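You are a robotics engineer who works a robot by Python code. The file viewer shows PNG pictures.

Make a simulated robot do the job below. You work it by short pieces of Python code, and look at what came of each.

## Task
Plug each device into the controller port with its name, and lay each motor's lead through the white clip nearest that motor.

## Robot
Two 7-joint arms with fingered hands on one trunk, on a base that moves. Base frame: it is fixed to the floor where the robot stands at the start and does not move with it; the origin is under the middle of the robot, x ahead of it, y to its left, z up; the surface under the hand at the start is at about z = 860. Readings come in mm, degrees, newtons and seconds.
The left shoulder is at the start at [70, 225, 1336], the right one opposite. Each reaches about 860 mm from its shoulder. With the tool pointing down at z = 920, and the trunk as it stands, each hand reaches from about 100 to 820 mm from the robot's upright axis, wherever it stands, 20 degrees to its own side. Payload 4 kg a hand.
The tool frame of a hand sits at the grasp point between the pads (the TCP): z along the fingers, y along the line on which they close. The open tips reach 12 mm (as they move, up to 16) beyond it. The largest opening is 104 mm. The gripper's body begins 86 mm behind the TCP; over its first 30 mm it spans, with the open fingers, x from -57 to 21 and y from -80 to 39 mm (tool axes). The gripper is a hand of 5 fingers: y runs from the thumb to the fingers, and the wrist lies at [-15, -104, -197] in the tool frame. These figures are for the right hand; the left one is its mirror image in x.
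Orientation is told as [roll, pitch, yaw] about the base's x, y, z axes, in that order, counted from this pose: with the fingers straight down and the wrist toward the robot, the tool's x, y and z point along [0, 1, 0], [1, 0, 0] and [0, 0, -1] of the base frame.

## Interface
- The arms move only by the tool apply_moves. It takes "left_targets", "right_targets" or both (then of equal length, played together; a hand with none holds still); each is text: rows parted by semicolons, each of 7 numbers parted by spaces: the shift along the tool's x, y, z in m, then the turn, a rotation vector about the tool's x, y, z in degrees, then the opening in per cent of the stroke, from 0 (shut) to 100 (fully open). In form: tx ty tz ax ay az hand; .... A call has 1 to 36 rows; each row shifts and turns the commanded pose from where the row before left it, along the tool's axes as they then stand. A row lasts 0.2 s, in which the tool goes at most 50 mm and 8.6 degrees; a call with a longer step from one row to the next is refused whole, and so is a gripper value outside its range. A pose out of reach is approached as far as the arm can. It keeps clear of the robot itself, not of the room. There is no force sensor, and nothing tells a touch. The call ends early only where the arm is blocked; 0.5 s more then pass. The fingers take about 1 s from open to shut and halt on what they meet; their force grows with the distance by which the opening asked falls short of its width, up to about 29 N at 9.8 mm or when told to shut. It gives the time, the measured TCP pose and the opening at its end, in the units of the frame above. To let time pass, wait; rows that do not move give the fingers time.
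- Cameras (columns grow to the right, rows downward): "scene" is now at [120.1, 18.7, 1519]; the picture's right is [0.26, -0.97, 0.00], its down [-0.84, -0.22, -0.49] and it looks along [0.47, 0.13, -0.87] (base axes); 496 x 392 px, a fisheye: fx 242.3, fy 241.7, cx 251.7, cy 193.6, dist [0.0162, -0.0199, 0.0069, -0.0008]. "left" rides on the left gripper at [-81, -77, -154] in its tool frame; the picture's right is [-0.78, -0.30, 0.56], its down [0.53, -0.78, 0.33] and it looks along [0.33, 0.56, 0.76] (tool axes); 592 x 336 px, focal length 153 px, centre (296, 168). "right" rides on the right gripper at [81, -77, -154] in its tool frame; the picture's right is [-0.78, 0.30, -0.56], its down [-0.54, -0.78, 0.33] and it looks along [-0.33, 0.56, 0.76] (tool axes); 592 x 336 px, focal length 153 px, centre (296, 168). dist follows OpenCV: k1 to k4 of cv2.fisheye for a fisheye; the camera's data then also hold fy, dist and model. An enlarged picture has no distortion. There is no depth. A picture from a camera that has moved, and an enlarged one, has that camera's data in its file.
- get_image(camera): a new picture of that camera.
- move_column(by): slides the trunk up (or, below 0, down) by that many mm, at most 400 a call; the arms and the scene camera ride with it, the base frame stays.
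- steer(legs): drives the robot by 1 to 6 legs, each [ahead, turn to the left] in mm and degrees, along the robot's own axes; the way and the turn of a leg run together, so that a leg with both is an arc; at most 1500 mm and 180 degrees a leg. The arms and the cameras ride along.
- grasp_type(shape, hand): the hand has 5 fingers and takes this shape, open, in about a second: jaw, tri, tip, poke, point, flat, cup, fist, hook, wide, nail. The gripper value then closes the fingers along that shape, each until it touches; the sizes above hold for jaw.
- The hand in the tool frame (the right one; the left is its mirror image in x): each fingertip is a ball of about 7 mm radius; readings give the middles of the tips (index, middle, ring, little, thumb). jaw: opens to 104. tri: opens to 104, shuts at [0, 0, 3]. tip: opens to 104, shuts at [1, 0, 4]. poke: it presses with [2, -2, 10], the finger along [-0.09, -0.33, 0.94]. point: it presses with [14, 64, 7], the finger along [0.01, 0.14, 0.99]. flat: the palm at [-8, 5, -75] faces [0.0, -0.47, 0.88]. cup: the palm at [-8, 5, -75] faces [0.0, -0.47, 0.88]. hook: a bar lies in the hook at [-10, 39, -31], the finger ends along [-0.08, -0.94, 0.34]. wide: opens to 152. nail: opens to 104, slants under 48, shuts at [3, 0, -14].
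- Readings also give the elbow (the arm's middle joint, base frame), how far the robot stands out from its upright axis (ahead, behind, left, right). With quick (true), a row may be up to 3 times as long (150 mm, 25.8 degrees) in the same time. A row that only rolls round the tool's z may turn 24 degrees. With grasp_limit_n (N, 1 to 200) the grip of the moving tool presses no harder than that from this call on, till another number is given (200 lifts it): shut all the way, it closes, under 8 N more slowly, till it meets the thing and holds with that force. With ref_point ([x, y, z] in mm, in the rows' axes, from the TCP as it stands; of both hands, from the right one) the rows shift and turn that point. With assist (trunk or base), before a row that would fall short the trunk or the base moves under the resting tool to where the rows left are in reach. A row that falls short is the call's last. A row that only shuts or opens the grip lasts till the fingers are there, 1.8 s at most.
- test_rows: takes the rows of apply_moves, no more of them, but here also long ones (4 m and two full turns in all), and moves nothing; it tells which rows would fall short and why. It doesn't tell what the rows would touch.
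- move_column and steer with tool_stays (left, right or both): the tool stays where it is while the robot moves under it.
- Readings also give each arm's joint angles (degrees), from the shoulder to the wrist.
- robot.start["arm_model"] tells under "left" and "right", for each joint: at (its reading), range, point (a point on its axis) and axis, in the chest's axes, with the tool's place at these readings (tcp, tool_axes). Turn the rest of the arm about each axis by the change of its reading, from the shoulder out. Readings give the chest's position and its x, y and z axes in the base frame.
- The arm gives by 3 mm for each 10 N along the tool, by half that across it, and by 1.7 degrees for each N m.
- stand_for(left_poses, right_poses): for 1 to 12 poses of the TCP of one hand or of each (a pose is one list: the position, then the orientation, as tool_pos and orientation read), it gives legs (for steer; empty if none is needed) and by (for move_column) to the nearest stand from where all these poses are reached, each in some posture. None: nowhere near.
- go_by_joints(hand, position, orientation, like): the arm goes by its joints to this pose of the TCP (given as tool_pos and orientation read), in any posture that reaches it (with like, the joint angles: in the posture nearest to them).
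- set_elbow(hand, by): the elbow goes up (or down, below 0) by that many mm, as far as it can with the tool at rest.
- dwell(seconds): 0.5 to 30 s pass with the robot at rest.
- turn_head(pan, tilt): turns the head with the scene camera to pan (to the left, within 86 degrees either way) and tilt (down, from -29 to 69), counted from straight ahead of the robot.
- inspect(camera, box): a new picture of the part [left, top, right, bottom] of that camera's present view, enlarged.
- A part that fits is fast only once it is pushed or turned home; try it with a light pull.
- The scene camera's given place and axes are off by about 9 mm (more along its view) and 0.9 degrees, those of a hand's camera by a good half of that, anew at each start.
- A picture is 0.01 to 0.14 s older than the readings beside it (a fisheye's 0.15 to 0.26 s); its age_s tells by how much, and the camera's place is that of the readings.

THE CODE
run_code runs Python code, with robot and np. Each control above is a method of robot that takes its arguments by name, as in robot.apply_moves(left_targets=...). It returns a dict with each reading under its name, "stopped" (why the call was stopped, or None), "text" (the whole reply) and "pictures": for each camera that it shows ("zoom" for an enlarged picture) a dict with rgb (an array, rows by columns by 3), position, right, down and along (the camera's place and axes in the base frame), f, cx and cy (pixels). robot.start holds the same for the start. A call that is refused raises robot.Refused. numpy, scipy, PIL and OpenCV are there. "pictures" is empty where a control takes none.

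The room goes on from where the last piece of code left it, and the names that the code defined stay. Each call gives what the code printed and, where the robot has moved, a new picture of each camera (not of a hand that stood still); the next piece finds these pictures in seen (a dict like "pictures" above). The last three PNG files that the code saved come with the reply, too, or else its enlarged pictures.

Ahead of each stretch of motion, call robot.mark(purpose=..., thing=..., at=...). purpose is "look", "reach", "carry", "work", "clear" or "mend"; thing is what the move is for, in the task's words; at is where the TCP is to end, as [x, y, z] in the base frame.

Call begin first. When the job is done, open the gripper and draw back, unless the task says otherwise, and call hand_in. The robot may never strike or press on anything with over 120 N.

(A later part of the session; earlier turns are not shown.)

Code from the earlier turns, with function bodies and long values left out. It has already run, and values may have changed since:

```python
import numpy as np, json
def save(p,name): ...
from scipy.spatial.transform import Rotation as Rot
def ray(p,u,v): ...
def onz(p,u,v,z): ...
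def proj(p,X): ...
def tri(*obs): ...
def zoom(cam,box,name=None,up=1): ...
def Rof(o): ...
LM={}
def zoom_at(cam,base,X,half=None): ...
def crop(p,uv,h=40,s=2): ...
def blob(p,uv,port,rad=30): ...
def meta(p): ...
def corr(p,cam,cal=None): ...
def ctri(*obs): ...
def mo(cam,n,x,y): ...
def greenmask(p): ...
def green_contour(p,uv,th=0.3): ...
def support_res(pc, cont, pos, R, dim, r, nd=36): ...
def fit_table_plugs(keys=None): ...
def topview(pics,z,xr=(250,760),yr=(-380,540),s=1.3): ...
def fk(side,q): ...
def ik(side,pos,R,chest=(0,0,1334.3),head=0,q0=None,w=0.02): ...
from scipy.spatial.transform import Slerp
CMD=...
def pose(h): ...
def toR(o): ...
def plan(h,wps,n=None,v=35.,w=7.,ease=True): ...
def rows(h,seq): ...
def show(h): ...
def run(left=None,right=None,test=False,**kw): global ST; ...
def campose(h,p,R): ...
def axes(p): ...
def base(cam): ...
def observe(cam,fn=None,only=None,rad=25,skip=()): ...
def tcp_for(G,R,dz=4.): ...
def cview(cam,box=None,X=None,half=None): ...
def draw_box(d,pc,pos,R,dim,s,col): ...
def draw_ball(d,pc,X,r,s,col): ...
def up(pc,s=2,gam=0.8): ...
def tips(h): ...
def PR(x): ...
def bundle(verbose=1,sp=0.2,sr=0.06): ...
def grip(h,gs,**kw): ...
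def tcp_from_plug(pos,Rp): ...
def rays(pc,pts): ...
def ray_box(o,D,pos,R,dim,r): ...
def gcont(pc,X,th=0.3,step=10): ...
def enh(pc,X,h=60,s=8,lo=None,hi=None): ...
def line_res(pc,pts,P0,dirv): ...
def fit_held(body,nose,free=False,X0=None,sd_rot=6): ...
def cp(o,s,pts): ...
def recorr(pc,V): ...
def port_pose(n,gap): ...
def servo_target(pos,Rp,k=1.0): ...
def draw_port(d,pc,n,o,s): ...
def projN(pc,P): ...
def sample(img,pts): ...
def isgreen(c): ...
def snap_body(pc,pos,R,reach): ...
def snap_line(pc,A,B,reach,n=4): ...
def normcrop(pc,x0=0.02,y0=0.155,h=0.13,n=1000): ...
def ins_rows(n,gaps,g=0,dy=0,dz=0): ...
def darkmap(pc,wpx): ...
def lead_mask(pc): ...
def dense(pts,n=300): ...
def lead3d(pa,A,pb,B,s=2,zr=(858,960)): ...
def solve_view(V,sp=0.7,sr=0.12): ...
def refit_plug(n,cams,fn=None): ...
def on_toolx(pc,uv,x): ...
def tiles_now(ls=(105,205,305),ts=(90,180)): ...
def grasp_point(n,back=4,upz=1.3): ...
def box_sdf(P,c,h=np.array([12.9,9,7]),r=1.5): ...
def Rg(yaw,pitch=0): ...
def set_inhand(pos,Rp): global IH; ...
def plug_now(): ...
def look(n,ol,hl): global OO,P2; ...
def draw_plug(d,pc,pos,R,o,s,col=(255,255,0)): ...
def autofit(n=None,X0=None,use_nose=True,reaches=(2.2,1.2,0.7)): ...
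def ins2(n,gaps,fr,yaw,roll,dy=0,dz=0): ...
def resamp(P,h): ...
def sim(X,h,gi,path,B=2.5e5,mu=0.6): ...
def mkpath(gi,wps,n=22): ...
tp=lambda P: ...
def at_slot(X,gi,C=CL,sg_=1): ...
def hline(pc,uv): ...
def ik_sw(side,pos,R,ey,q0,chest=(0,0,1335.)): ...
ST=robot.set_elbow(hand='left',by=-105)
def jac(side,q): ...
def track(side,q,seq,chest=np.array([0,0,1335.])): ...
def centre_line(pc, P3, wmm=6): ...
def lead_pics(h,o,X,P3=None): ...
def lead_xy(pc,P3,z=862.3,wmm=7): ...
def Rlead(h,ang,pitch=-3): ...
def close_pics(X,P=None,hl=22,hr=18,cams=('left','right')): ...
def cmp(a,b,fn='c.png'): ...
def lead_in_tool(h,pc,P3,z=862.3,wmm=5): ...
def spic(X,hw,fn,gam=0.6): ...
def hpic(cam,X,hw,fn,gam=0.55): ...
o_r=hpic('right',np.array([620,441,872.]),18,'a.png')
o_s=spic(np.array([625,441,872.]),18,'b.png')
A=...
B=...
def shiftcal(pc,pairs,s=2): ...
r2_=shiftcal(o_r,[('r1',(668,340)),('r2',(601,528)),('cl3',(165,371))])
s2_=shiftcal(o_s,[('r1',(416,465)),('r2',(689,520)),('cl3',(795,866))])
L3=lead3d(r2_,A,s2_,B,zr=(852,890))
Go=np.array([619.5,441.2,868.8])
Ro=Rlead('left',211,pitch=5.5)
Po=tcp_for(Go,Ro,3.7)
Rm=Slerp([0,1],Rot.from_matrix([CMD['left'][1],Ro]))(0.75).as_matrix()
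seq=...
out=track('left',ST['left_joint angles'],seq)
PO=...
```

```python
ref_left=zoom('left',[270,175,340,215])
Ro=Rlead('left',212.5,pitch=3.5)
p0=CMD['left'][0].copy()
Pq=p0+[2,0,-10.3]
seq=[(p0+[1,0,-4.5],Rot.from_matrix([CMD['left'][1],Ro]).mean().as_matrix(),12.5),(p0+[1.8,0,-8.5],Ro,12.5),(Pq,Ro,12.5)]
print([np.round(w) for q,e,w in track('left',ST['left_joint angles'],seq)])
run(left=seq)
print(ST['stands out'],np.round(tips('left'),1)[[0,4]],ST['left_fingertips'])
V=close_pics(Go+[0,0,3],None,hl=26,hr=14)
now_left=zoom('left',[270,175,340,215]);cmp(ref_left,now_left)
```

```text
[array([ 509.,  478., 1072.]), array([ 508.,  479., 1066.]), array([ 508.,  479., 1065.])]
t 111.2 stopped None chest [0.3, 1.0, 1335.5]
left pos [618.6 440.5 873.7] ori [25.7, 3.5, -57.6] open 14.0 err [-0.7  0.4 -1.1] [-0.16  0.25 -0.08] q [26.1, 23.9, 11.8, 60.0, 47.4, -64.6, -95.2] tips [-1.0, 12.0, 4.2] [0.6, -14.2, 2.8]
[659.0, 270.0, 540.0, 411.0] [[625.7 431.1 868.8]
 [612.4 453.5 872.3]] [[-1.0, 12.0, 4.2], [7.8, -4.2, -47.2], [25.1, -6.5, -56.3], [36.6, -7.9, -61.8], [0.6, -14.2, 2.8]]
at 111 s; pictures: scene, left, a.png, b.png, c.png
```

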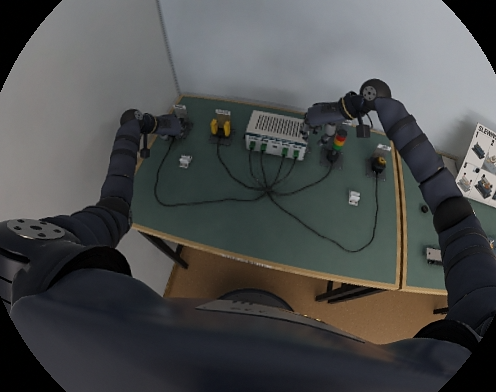

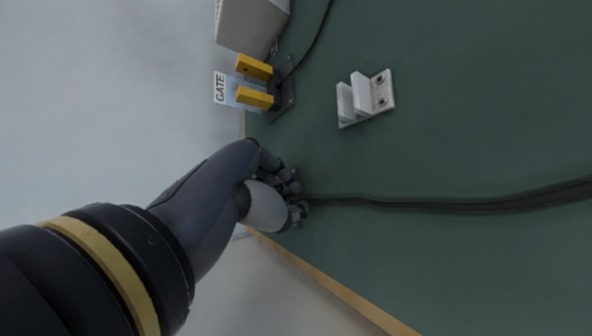

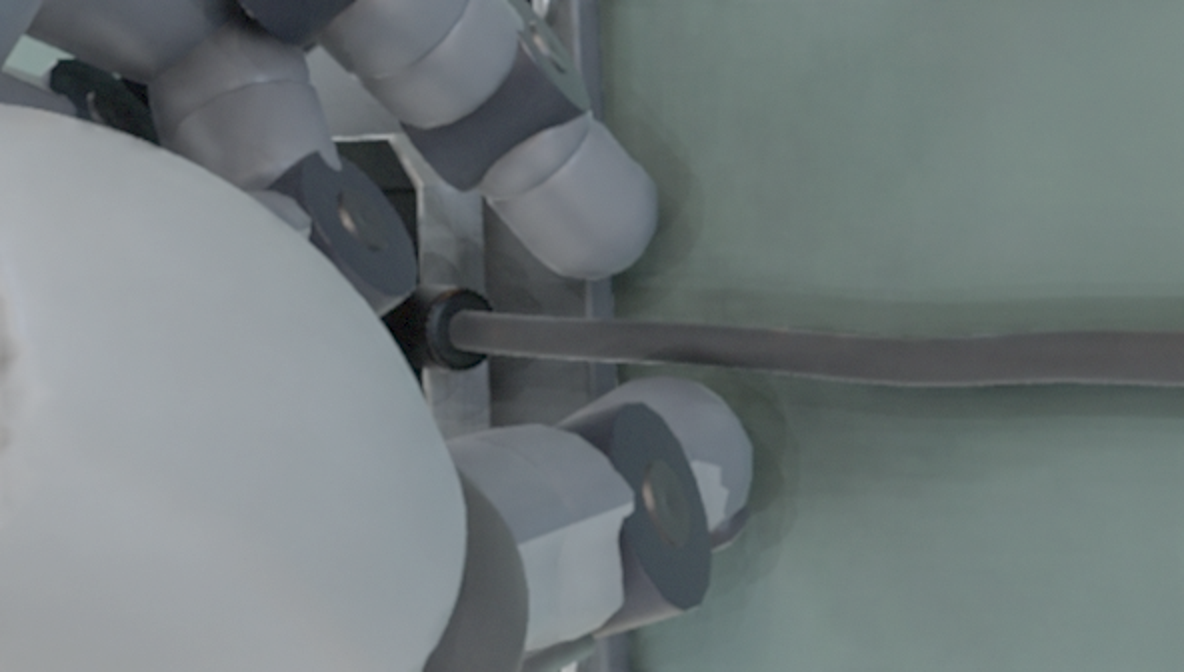

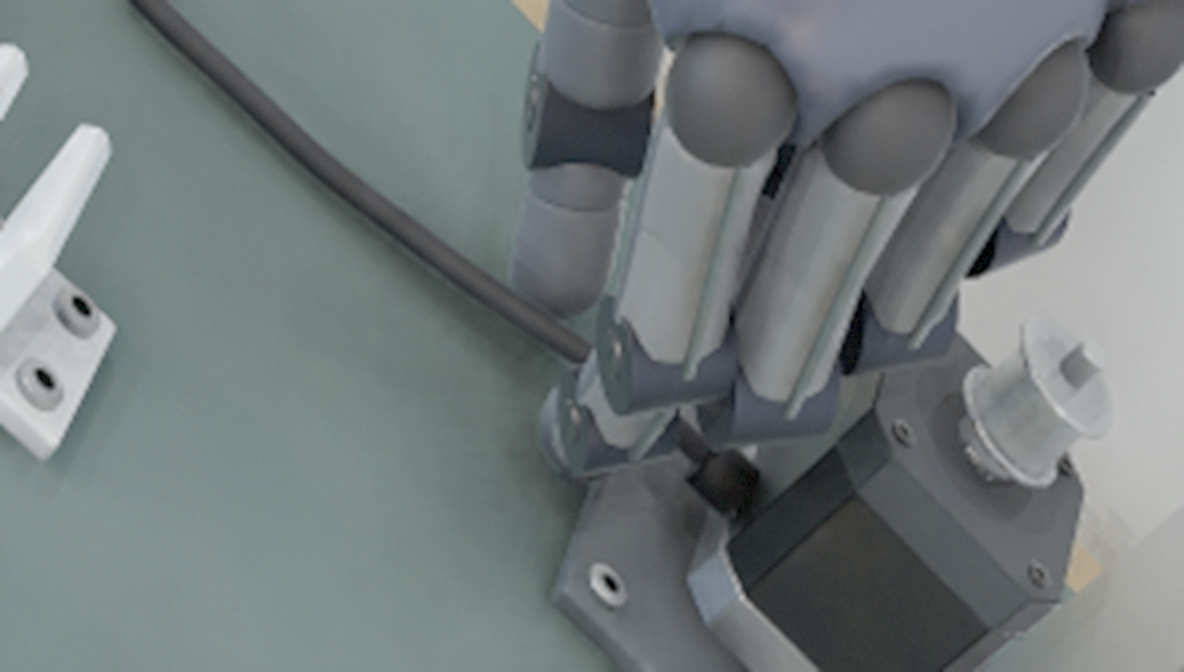

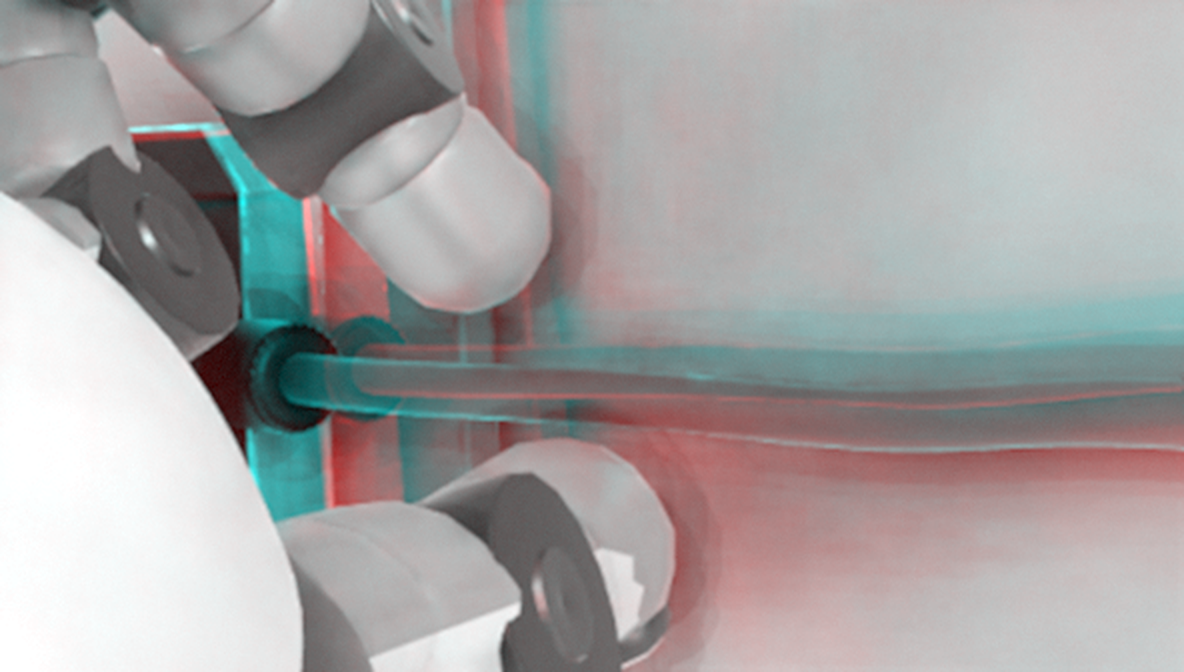

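```python
Pq2=Pq+[0.3,0.8,-1.9]
Pq3=Pq2+[2.5,0,-0.2]
seq=[(Pq2,Ro,12.5),(Pq2+[1.2,0,0],Ro,6),(Pq3,Ro,0.4),(Pq3,Ro,0.4)]
run(left=seq,grasp_limit_n=3)
print(ST['stands out'],np.round(tips('left'),1)[[0,4]],ST['left_fingertips'])
V=close_pics(Go+[0,0,3],None,hl=26,hr=14)
sp=spic(Go,12,'c.png')
```

```text
t 112.4 stopped None chest [-0.5, -1.3, 1334.9]
left pos [619.3 438.1 872.2] ori [25.8, 3.4, -57.6] open 7.5 err [-2.8 -2.8 -0.5] [-0.19  0.11 -0.09] q [26.6, 23.7, 11.6, 59.2, 47.4, -64.3, -95.5] tips [-0.5, 7.9, 3.0] [-0.9, -8.4, 1.4]
[658.0, 270.0, 538.0, 412.0] [[624.2 432.  868.8]
 [614.6 445.2 871. ]] [[-0.5, 7.9, 3.0], [7.6, -2.9, -52.8], [24.9, -5.4, -60.0], [37.3, -7.2, -66.4], [-0.9, -8.4, 1.4]]
at 112 s; pictures: scene, left, a.png, b.png, c.png
```

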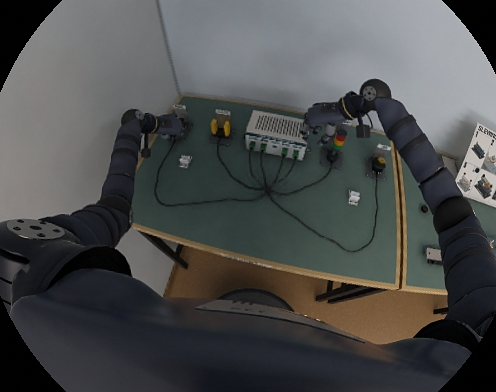

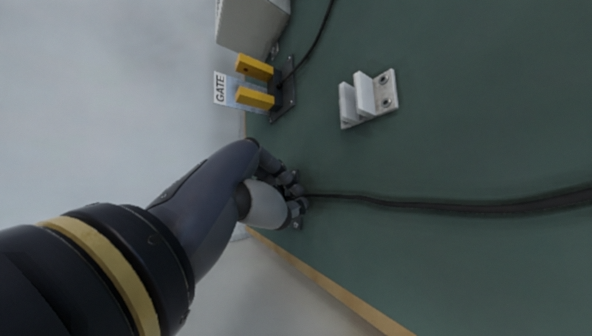

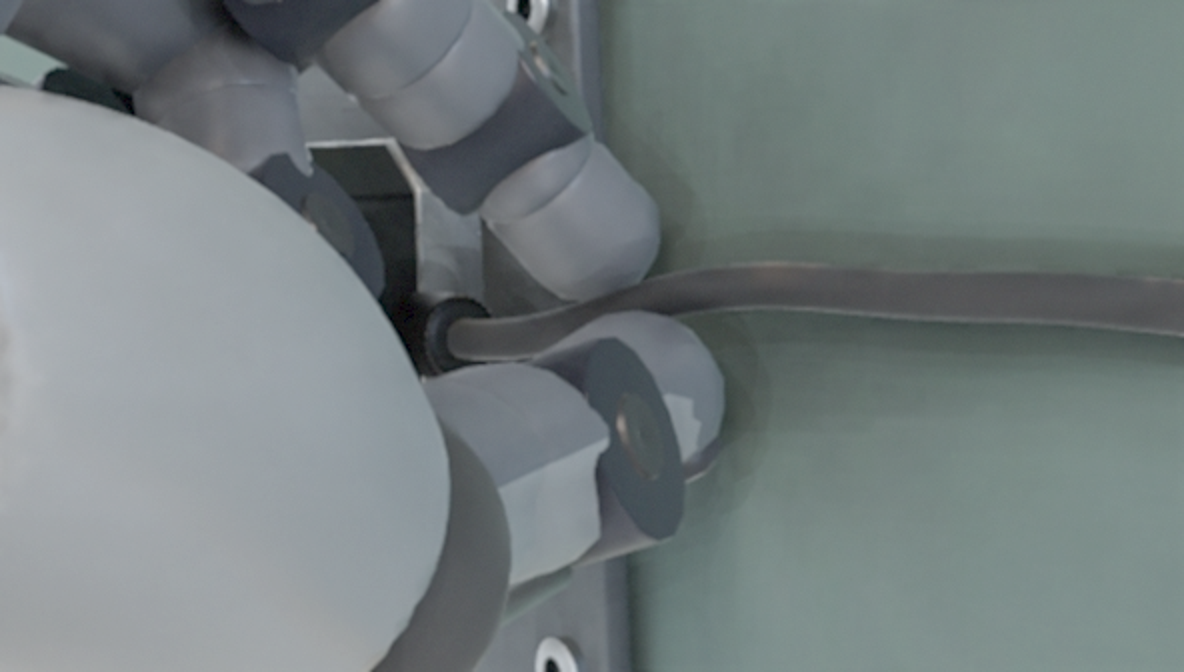

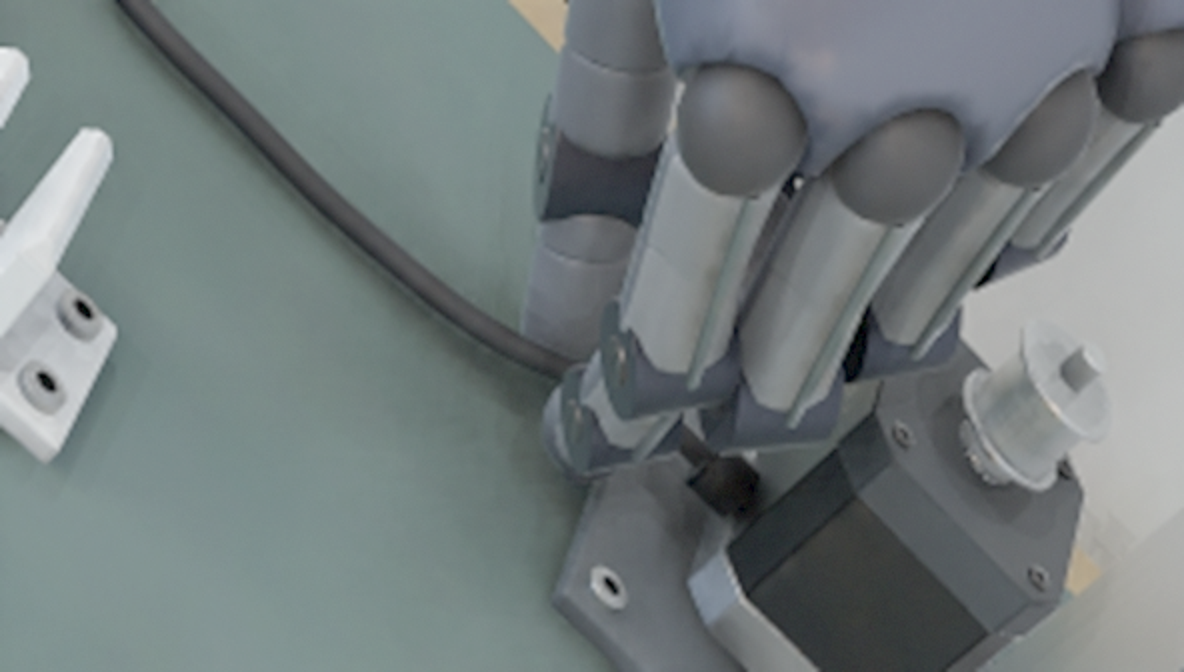

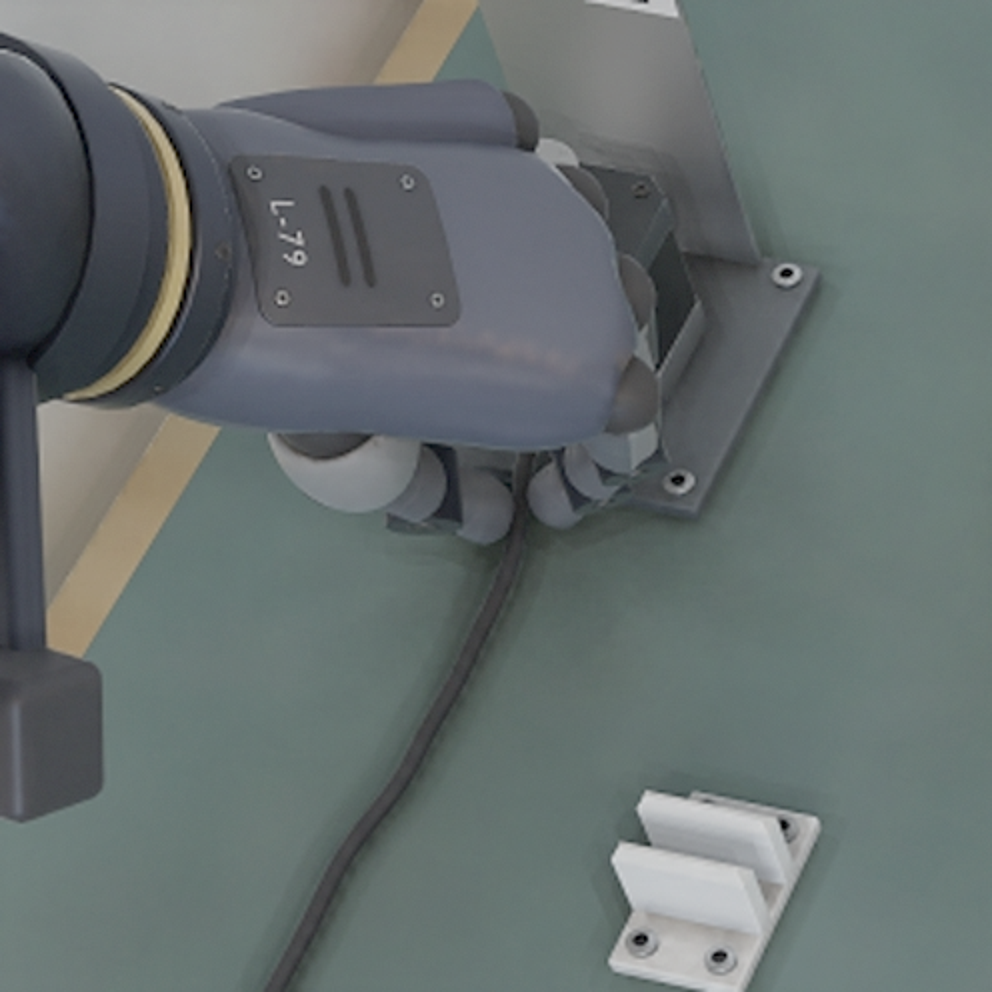

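```python
robot.mark(purpose='work',thing='RAIL motor lead',at=[float(x) for x in Pq3+[-19,-5,0.3]])
seq=[(Pq3+d,Ro,0.4) for d in ([-3,-1,0.3],[-8,-2.3,0.3],[-14,-3.8,0.3],[-19,-5,0.3])]
run(left=seq,grasp_limit_n=1.5)
print(ST['stands out'],np.round(tips('left'),1)[[0,4]],ST['left_fingertips'])
Xc=(tips('left')[0]+tips('left')[4])/2
V=close_pics(Xc,None,hl=26,hr=14)
sp=spic(Xc,12,'c.png')
```

```text
t 113.6 stopped None chest [0.1, -0.5, 1336.4]
left pos [604.8 436.6 872.8] ori [26.2, 3.4, -57.3] open 5.6 err [ 1.7  0.7 -0.2] [ 0.02 -0.22  0.19] q [22.3, 23.7, 12.6, 65.2, 47.7, -65.1, -93.7] tips [-1.2, 9.4, 4.2] [-0.5, -8.1, 2.2]
[643.0, 270.0, 535.0, 411.0] [[610.4 429.3 868. ]
 [600.8 443.8 871.1]] [[-1.2, 9.4, 4.2], [7.8, -2.4, -50.9], [25.2, -6.1, -59.2], [35.8, -9.5, -64.3], [-0.5, -8.1, 2.2]]
at 114 s; pictures: scene, left, a.png, b.png, c.png
```

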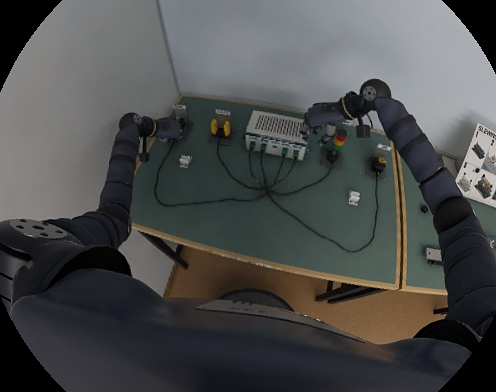

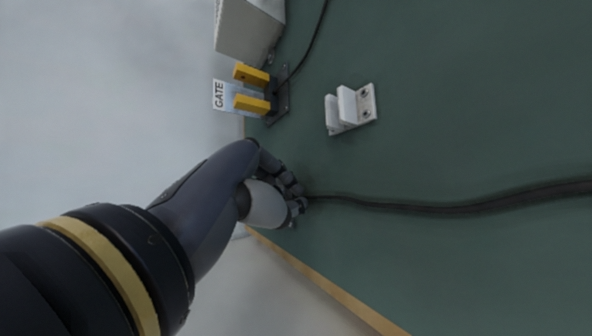

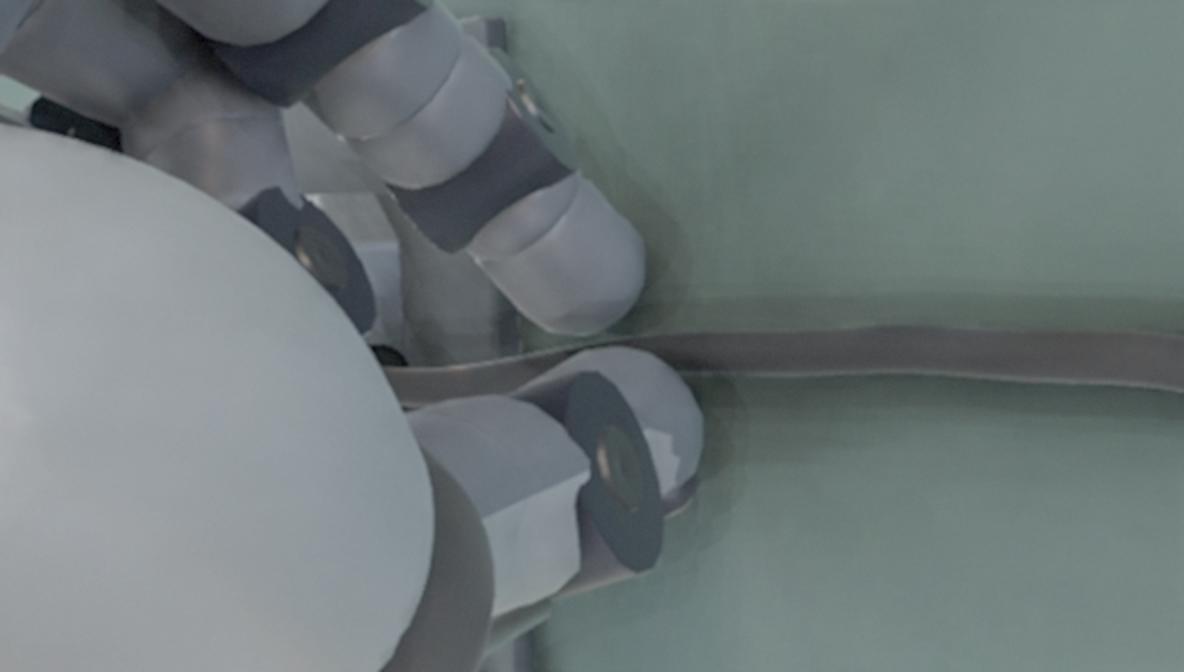

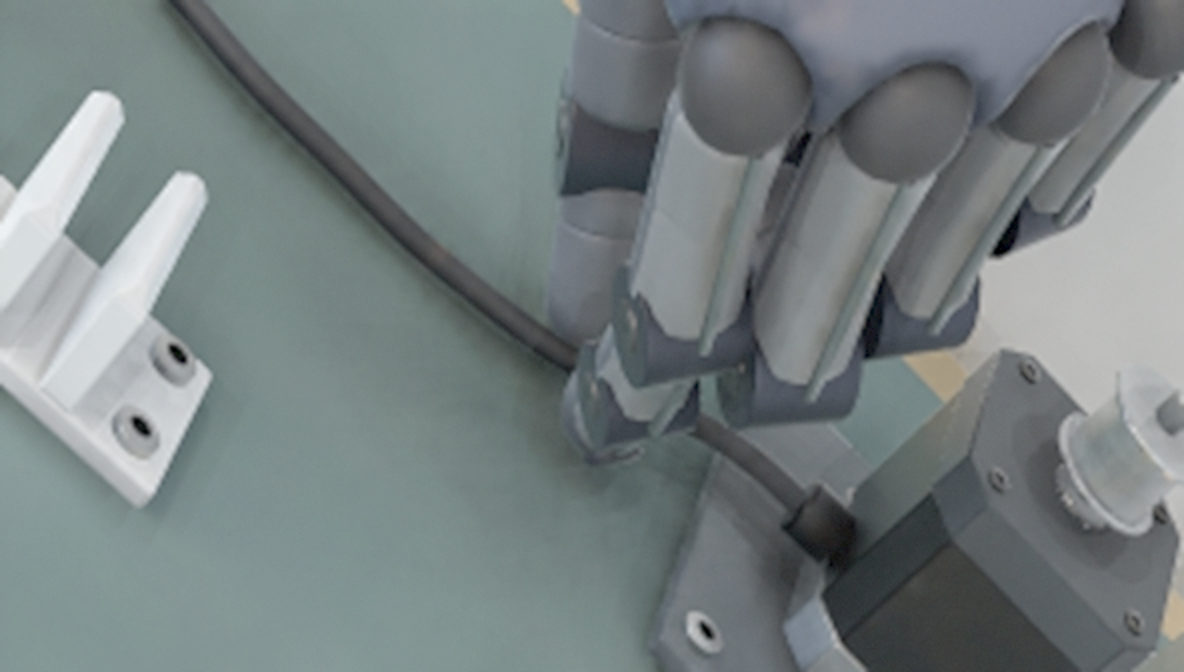

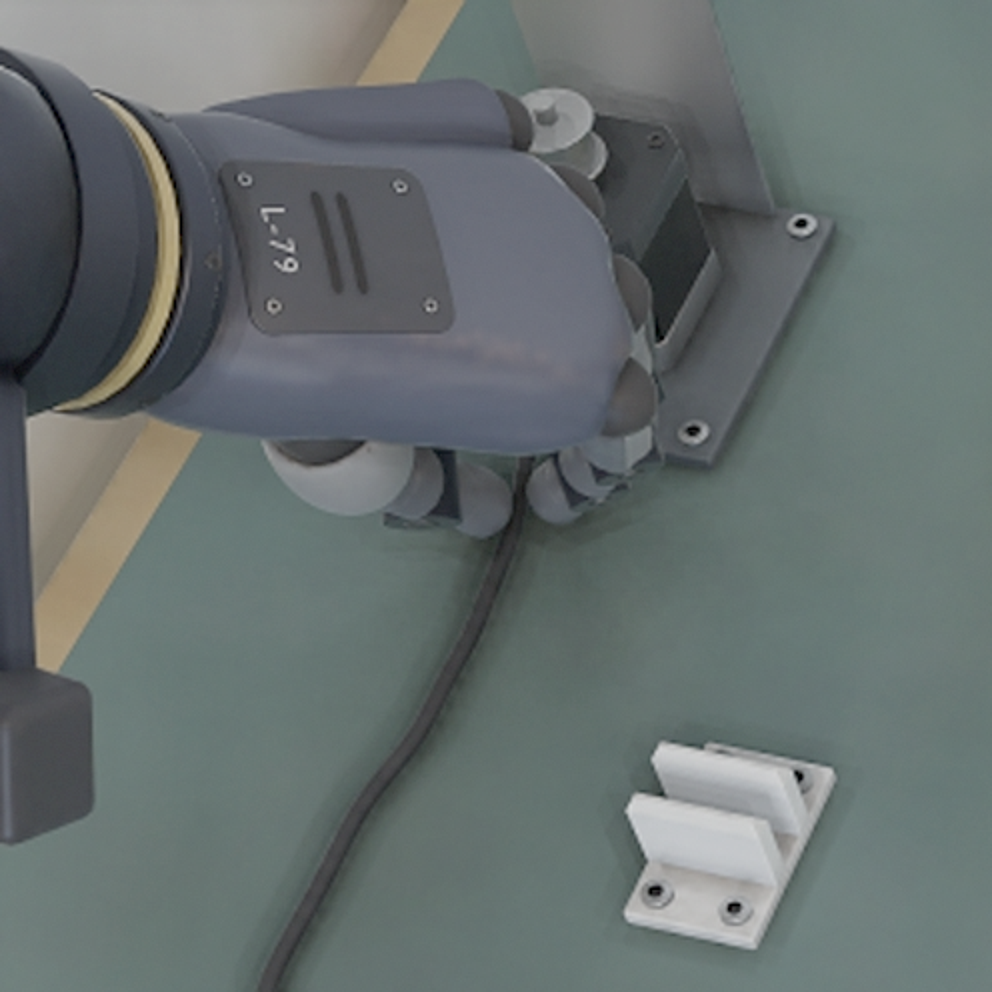

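```python
Ro=Rlead('left',215,pitch=0.5)
p0=CMD['left'][0].copy();print(p0)
Pq=np.array([620.8,437.8,872.2])
seq=[(p0+[6,0.7,1.2],Rot.from_matrix([CMD['left'][1],Ro]).mean().as_matrix(),8),(Pq+[-3,0,1.6],Ro,8),(Pq,Ro,8)]
print([np.round(w) for q,e,w in track('left',ST['left_joint angles'],seq)])
robot.mark(purpose='mend',thing='RAIL motor lead',at=[float(x) for x in Pq])
run(left=seq)
print(ST['stands out'],np.round(tips('left'),1)[[0,4]],ST['left_fingertips'])
Xc=(tips('left')[0]+tips('left')[4])/2
V=close_pics(Xc,None,hl=26,hr=14)
sp=spic(Xc,12,'c.png')
```

```text
[603.07386013 435.89140964 873.01022785]
[array([ 494.,  478., 1062.]), array([ 499.,  480., 1059.]), array([ 502.,  480., 1057.])]
t 114.6 stopped None chest [-0.5, -0.5, 1335.6]
left pos [618.9 436.7 872.2] ori [26.1, 0.5, -55.0] open 8.3 err [-1.9 -1.1  0. ] [ 0.06 -0.08 -0.  ] q [25.2, 22.4, 14.5, 60.5, 47.9, -63.2, -94.9] tips [-1.5, 8.8, 2.8] [-0.4, -12.2, 2.8]
[658.0, 270.0, 540.0, 412.0] [[623.8 429.4 868.9]
 [612.6 447.2 869.6]] [[-1.5, 8.8, 2.8], [9.5, -2.3, -47.0], [24.5, -7.6, -56.5], [35.7, -8.1, -62.3], [-0.4, -12.2, 2.8]]
at 115 s; pictures: scene, left, a.png, b.png, c.png
```

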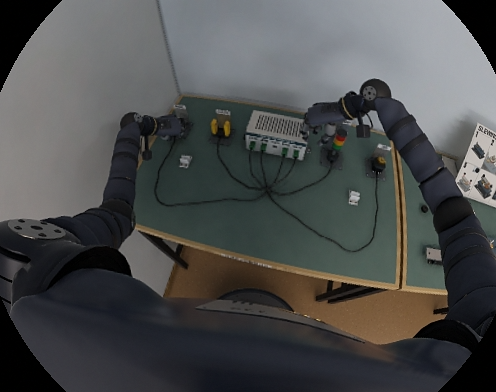

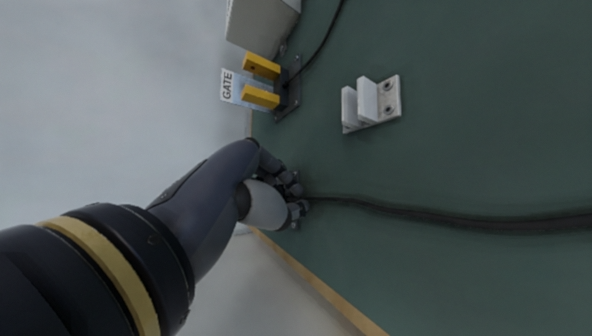

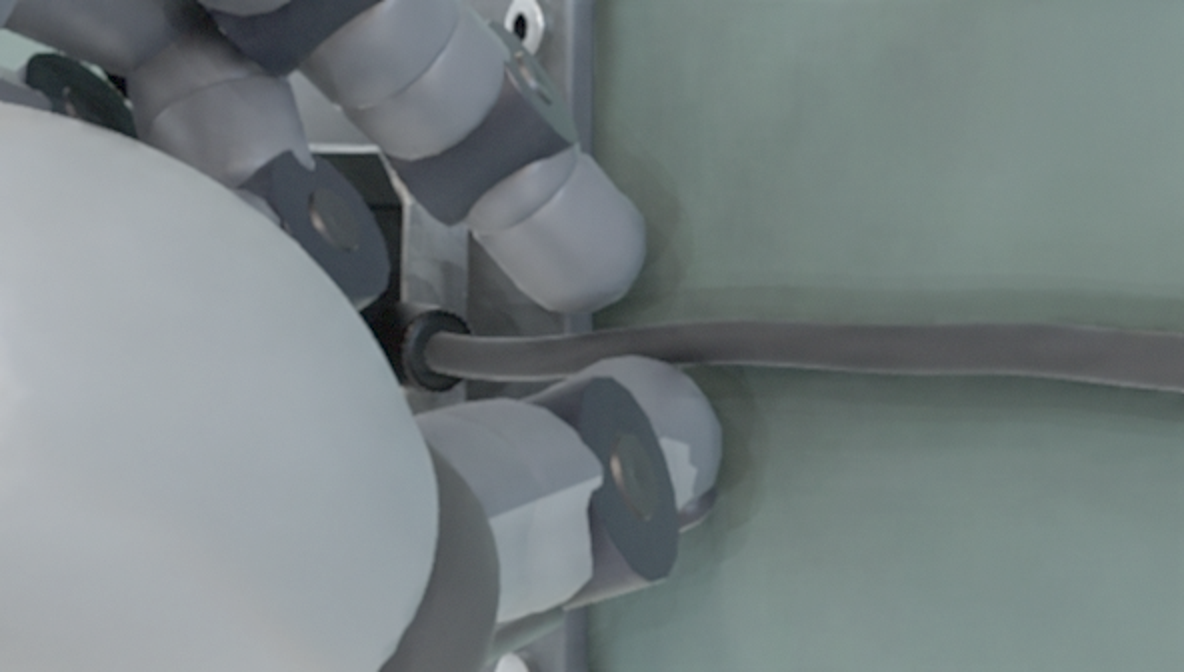

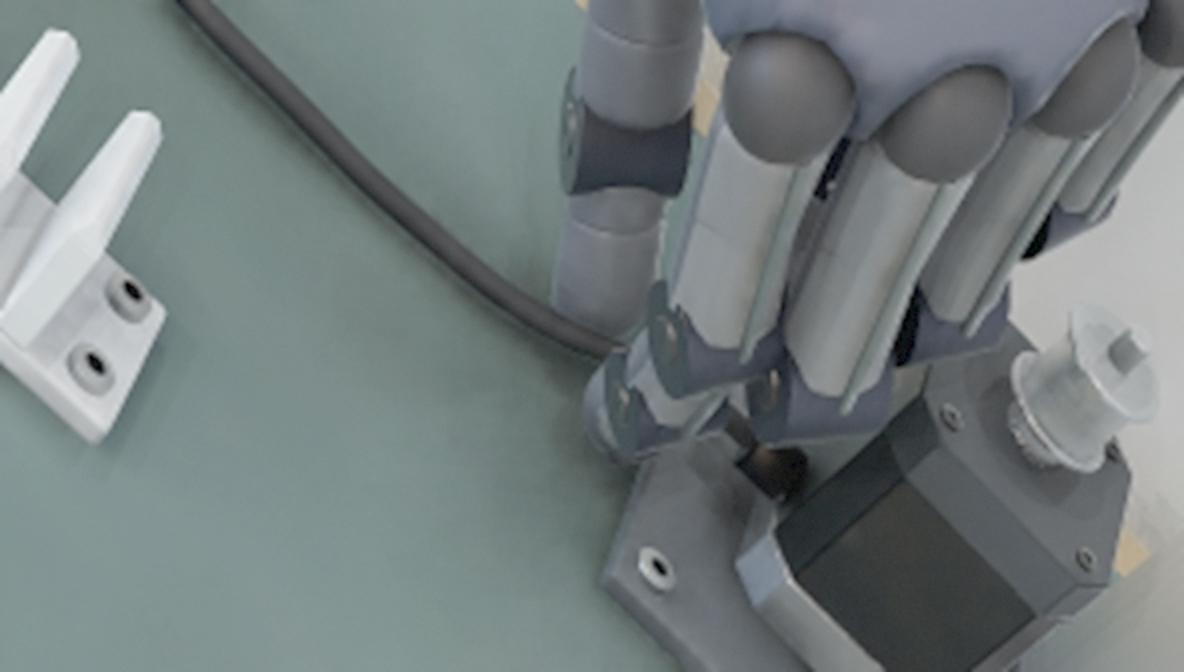

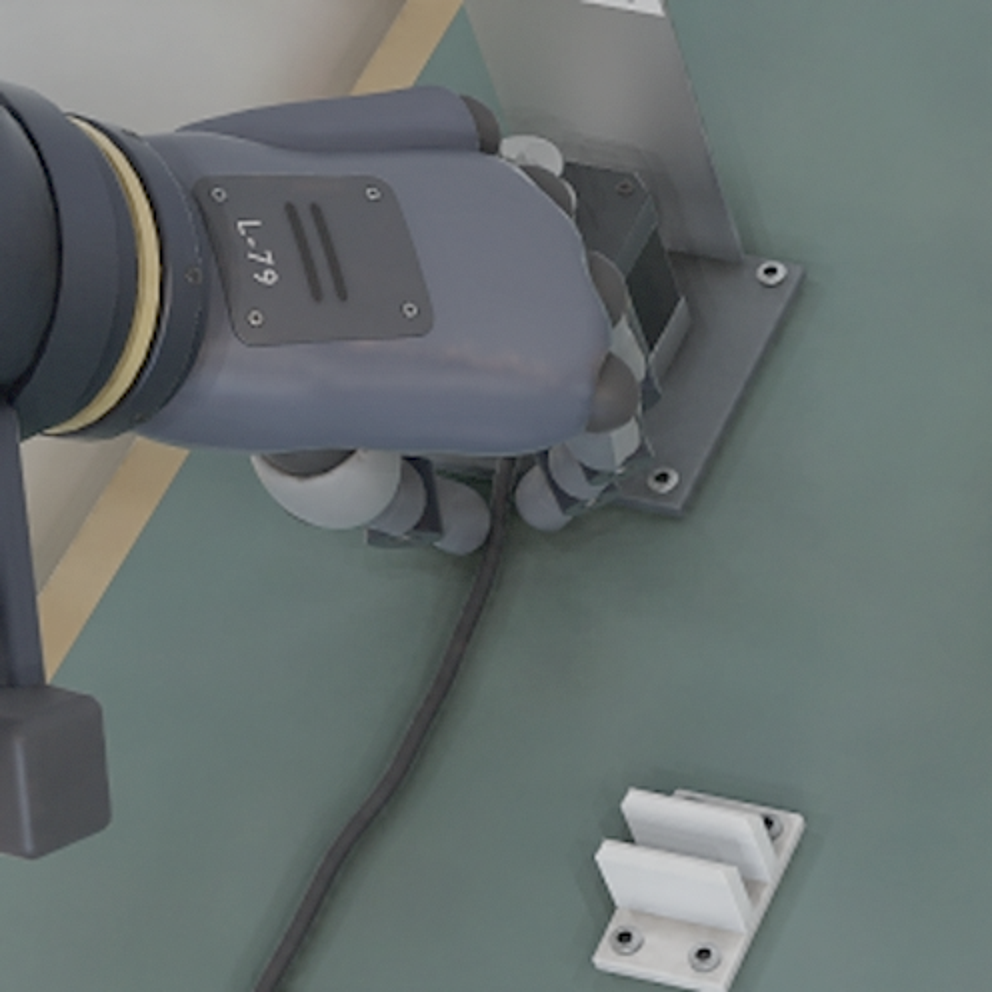

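```python
rr=shiftcal(V['right'],[('r2',(656,567)),('cl3',(92,364))])
ll=shiftcal(V['left'],[('r2',(519,26)),(np.array([644.5,441.5,873]),(438,351))])
ss=shiftcal(sp,[('r2',(662,478)),('r3',(770,271)),('cl1',(624,938)),('cl2',(703,955))])
Ar=[(622,352),(600,343),(575,333),(550,321),(520,303),(490,281),(460,258),(420,225),(380,190),(340,150),(300,110)]
Bl=[(438,351),(480,357),(520,359),(560,356),(600,351),(640,347),(700,343),(760,342),(850,346),(950,349),(1040,350),(1110,356),(1183,363)]
Bs=[(507,460),(501,510),(495,550),(485,585),(468,625),(450,665),(430,712),(405,762),(380,800),(345,845)]
print(np.round(lead3d(rr,Ar,ll,Bl,zr=(855,885)),1))
print(np.round(lead3d(rr,Ar,ss,Bs,zr=(855,885)),1))
print('thumb',tri((ll,634/2,443/2),(ss,459/2,520/2)),tri((rr,603/2,283/2),(ss,459/2,520/2)))
print('index',tri((ll,577/2,247/2),(ss,542/2,502/2)))
for pc,fn in ((ll,'a.png'),(rr,'b.png'),(ss,'c.png')):
    im,d=up(pc,2,0.5);t=tips('left');draw_ball(d,pc,t[0],7,2,(255,0,0));draw_ball(d,pc,t[4],8.3,2,(255,0,0));im.save(fn)
```

```text
shift [[-3.4, 3.2], [-3.3, 3.3]]
shift [[2.3, -5.5], [6.0, -1.8]]
shift [[-0.7, -0.4], [-1.0, -0.9], [-1.0, 0.2], [-0.8, 0.1]]
[[620.  439.5 869.2   0.4]
 [616.6 439.1 868.    1.1]
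 [612.7 438.3 866.8   0.6]
 [608.7 437.9 865.5   0.9]
 [603.6 437.3 864.5   0.5]
 [598.  436.6 864.    0.9]
 [592.5 436.6 863.2   0.9]
 [584.9 435.6 863.    1.2]
 [577.3 435.2 862.8   0.3]
 [569.2 434.3 863.2   0.1]
 [561.3 433.9 863.5   0.3]]
[[619.8 438.6 869.8   0.3]
 [616.3 437.8 868.8   0.3]
 [612.5 437.4 867.2   0.3]
 [608.5 436.6 866.2   0.3]
 [603.3 435.9 865.2   0.1]
 [597.8 435.3 864.8   0.3]
 [592.4 435.7 863.8   0.3]
 [584.8 435.2 863.2   0.3]
 [577.2 434.7 863.    0.3]
 [569.1 433.9 863.5   0.3]
 [561.1 432.6 864.2   0.3]]
thumb (array([613.6, 447. , 869. ]), [0.4, 0.4]) (array([611.8, 445.2, 871.4]), [0.4, 0.4])
index (array([622.2, 429.7, 870.1]), [0.1, 0.1])
at 115 s; pictures: a.png, b.png, c.png
```

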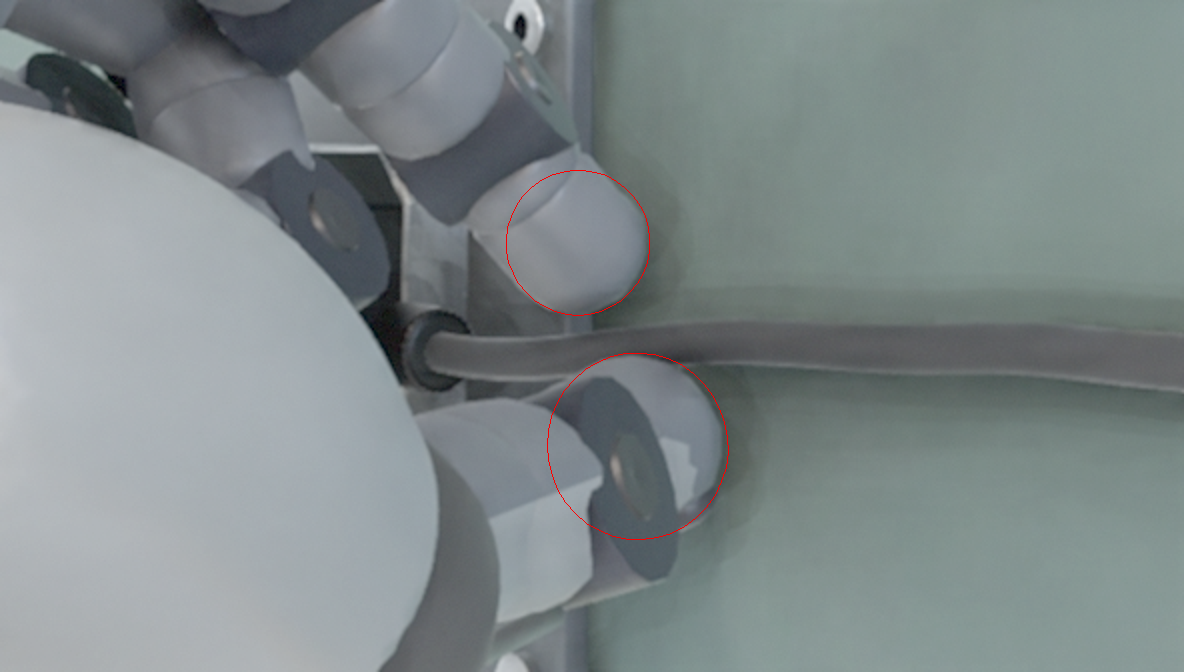

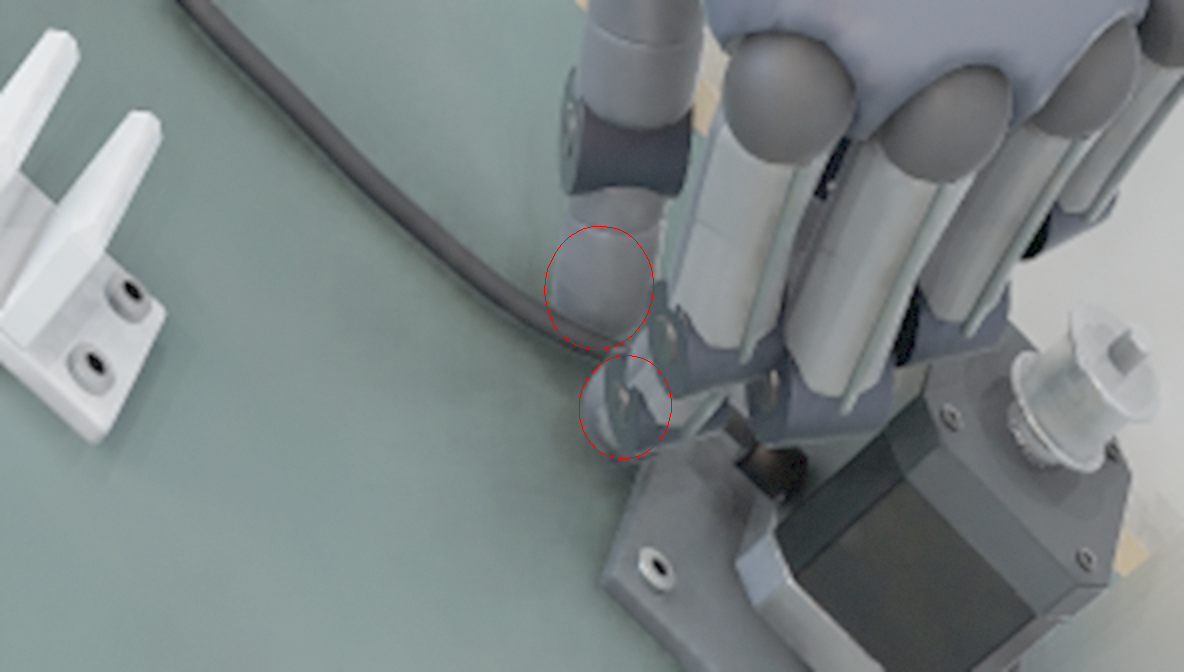

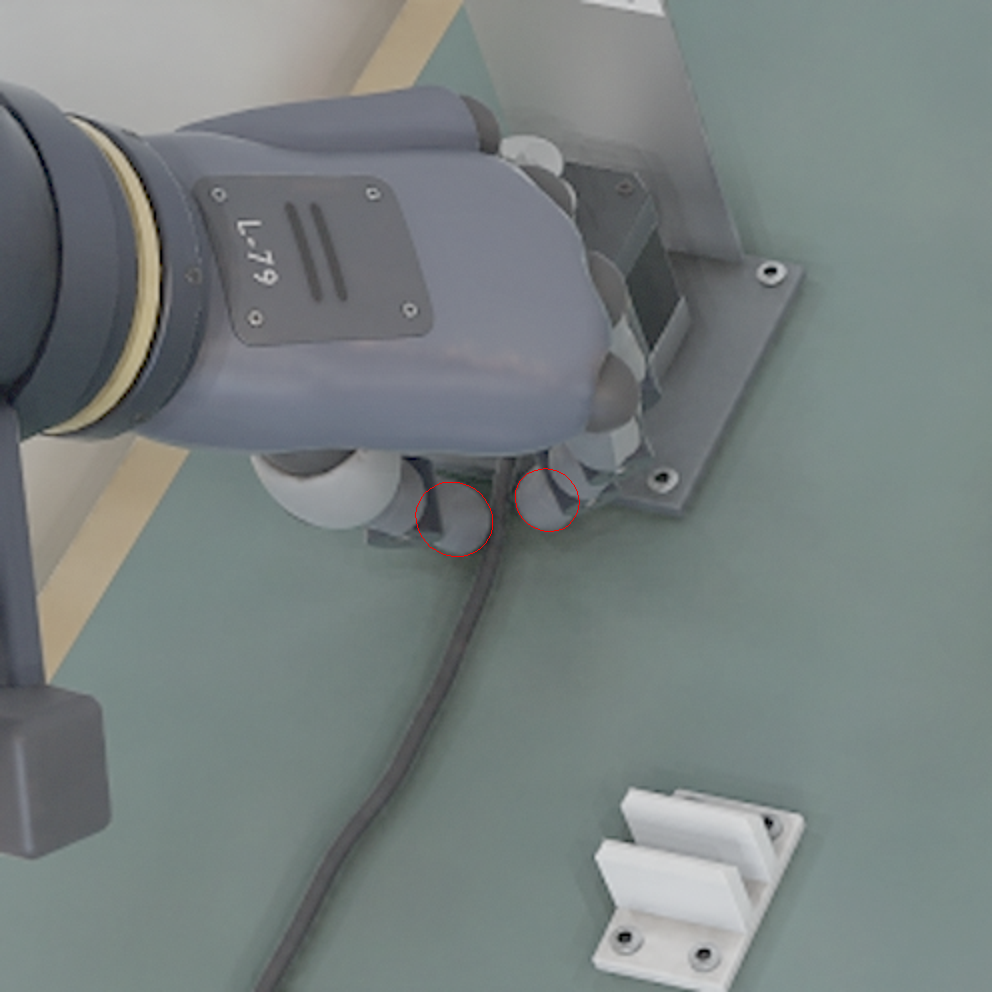

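```python
Pq2=Pq+[3.5,2.0,0.0]
Pq3=Pq+[5,1.5,-0.8]
seq=[(Pq+[1.8,1.6,0.3],Ro,8),(Pq2,Ro,8),(Pq3,Ro,0.4),(Pq3,Ro,0.4)]
run(left=seq,grasp_limit_n=6)
print(ST['stands out'],np.round(tips('left'),1)[[0,4]],ST['left_fingertips'])
Xc=(tips('left')[0]+tips('left')[4])/2
V=close_pics(Xc,None,hl=26,hr=14)
sp=spic(Xc,12,'c.png')
```

```text
t 115.9 stopped None chest [-1.1, -1.5, 1335.1]
left pos [622.7 437.6 873.3] ori [25.9, 0.6, -55.1] open 0.0 err [-3.1 -1.7  1.9] [ 0.02  0.14 -0.1 ] q [26.3, 22.5, 14.2, 59.0, 47.9, -63.0, -95.3] tips [-0.5, 5.7, 3.9] [0.0, -9.7, 5.4]
[661.0, 270.0, 541.0, 412.0] [[627.  433.7 869.5]
 [619.1 446.9 868.5]] [[-0.5, 5.7, 3.9], [9.5, -2.3, -47.0], [24.5, -7.6, -56.5], [35.7, -8.1, -62.3], [0.0, -9.7, 5.4]]
at 116 s; pictures: scene, left, a.png, b.png, c.png
```

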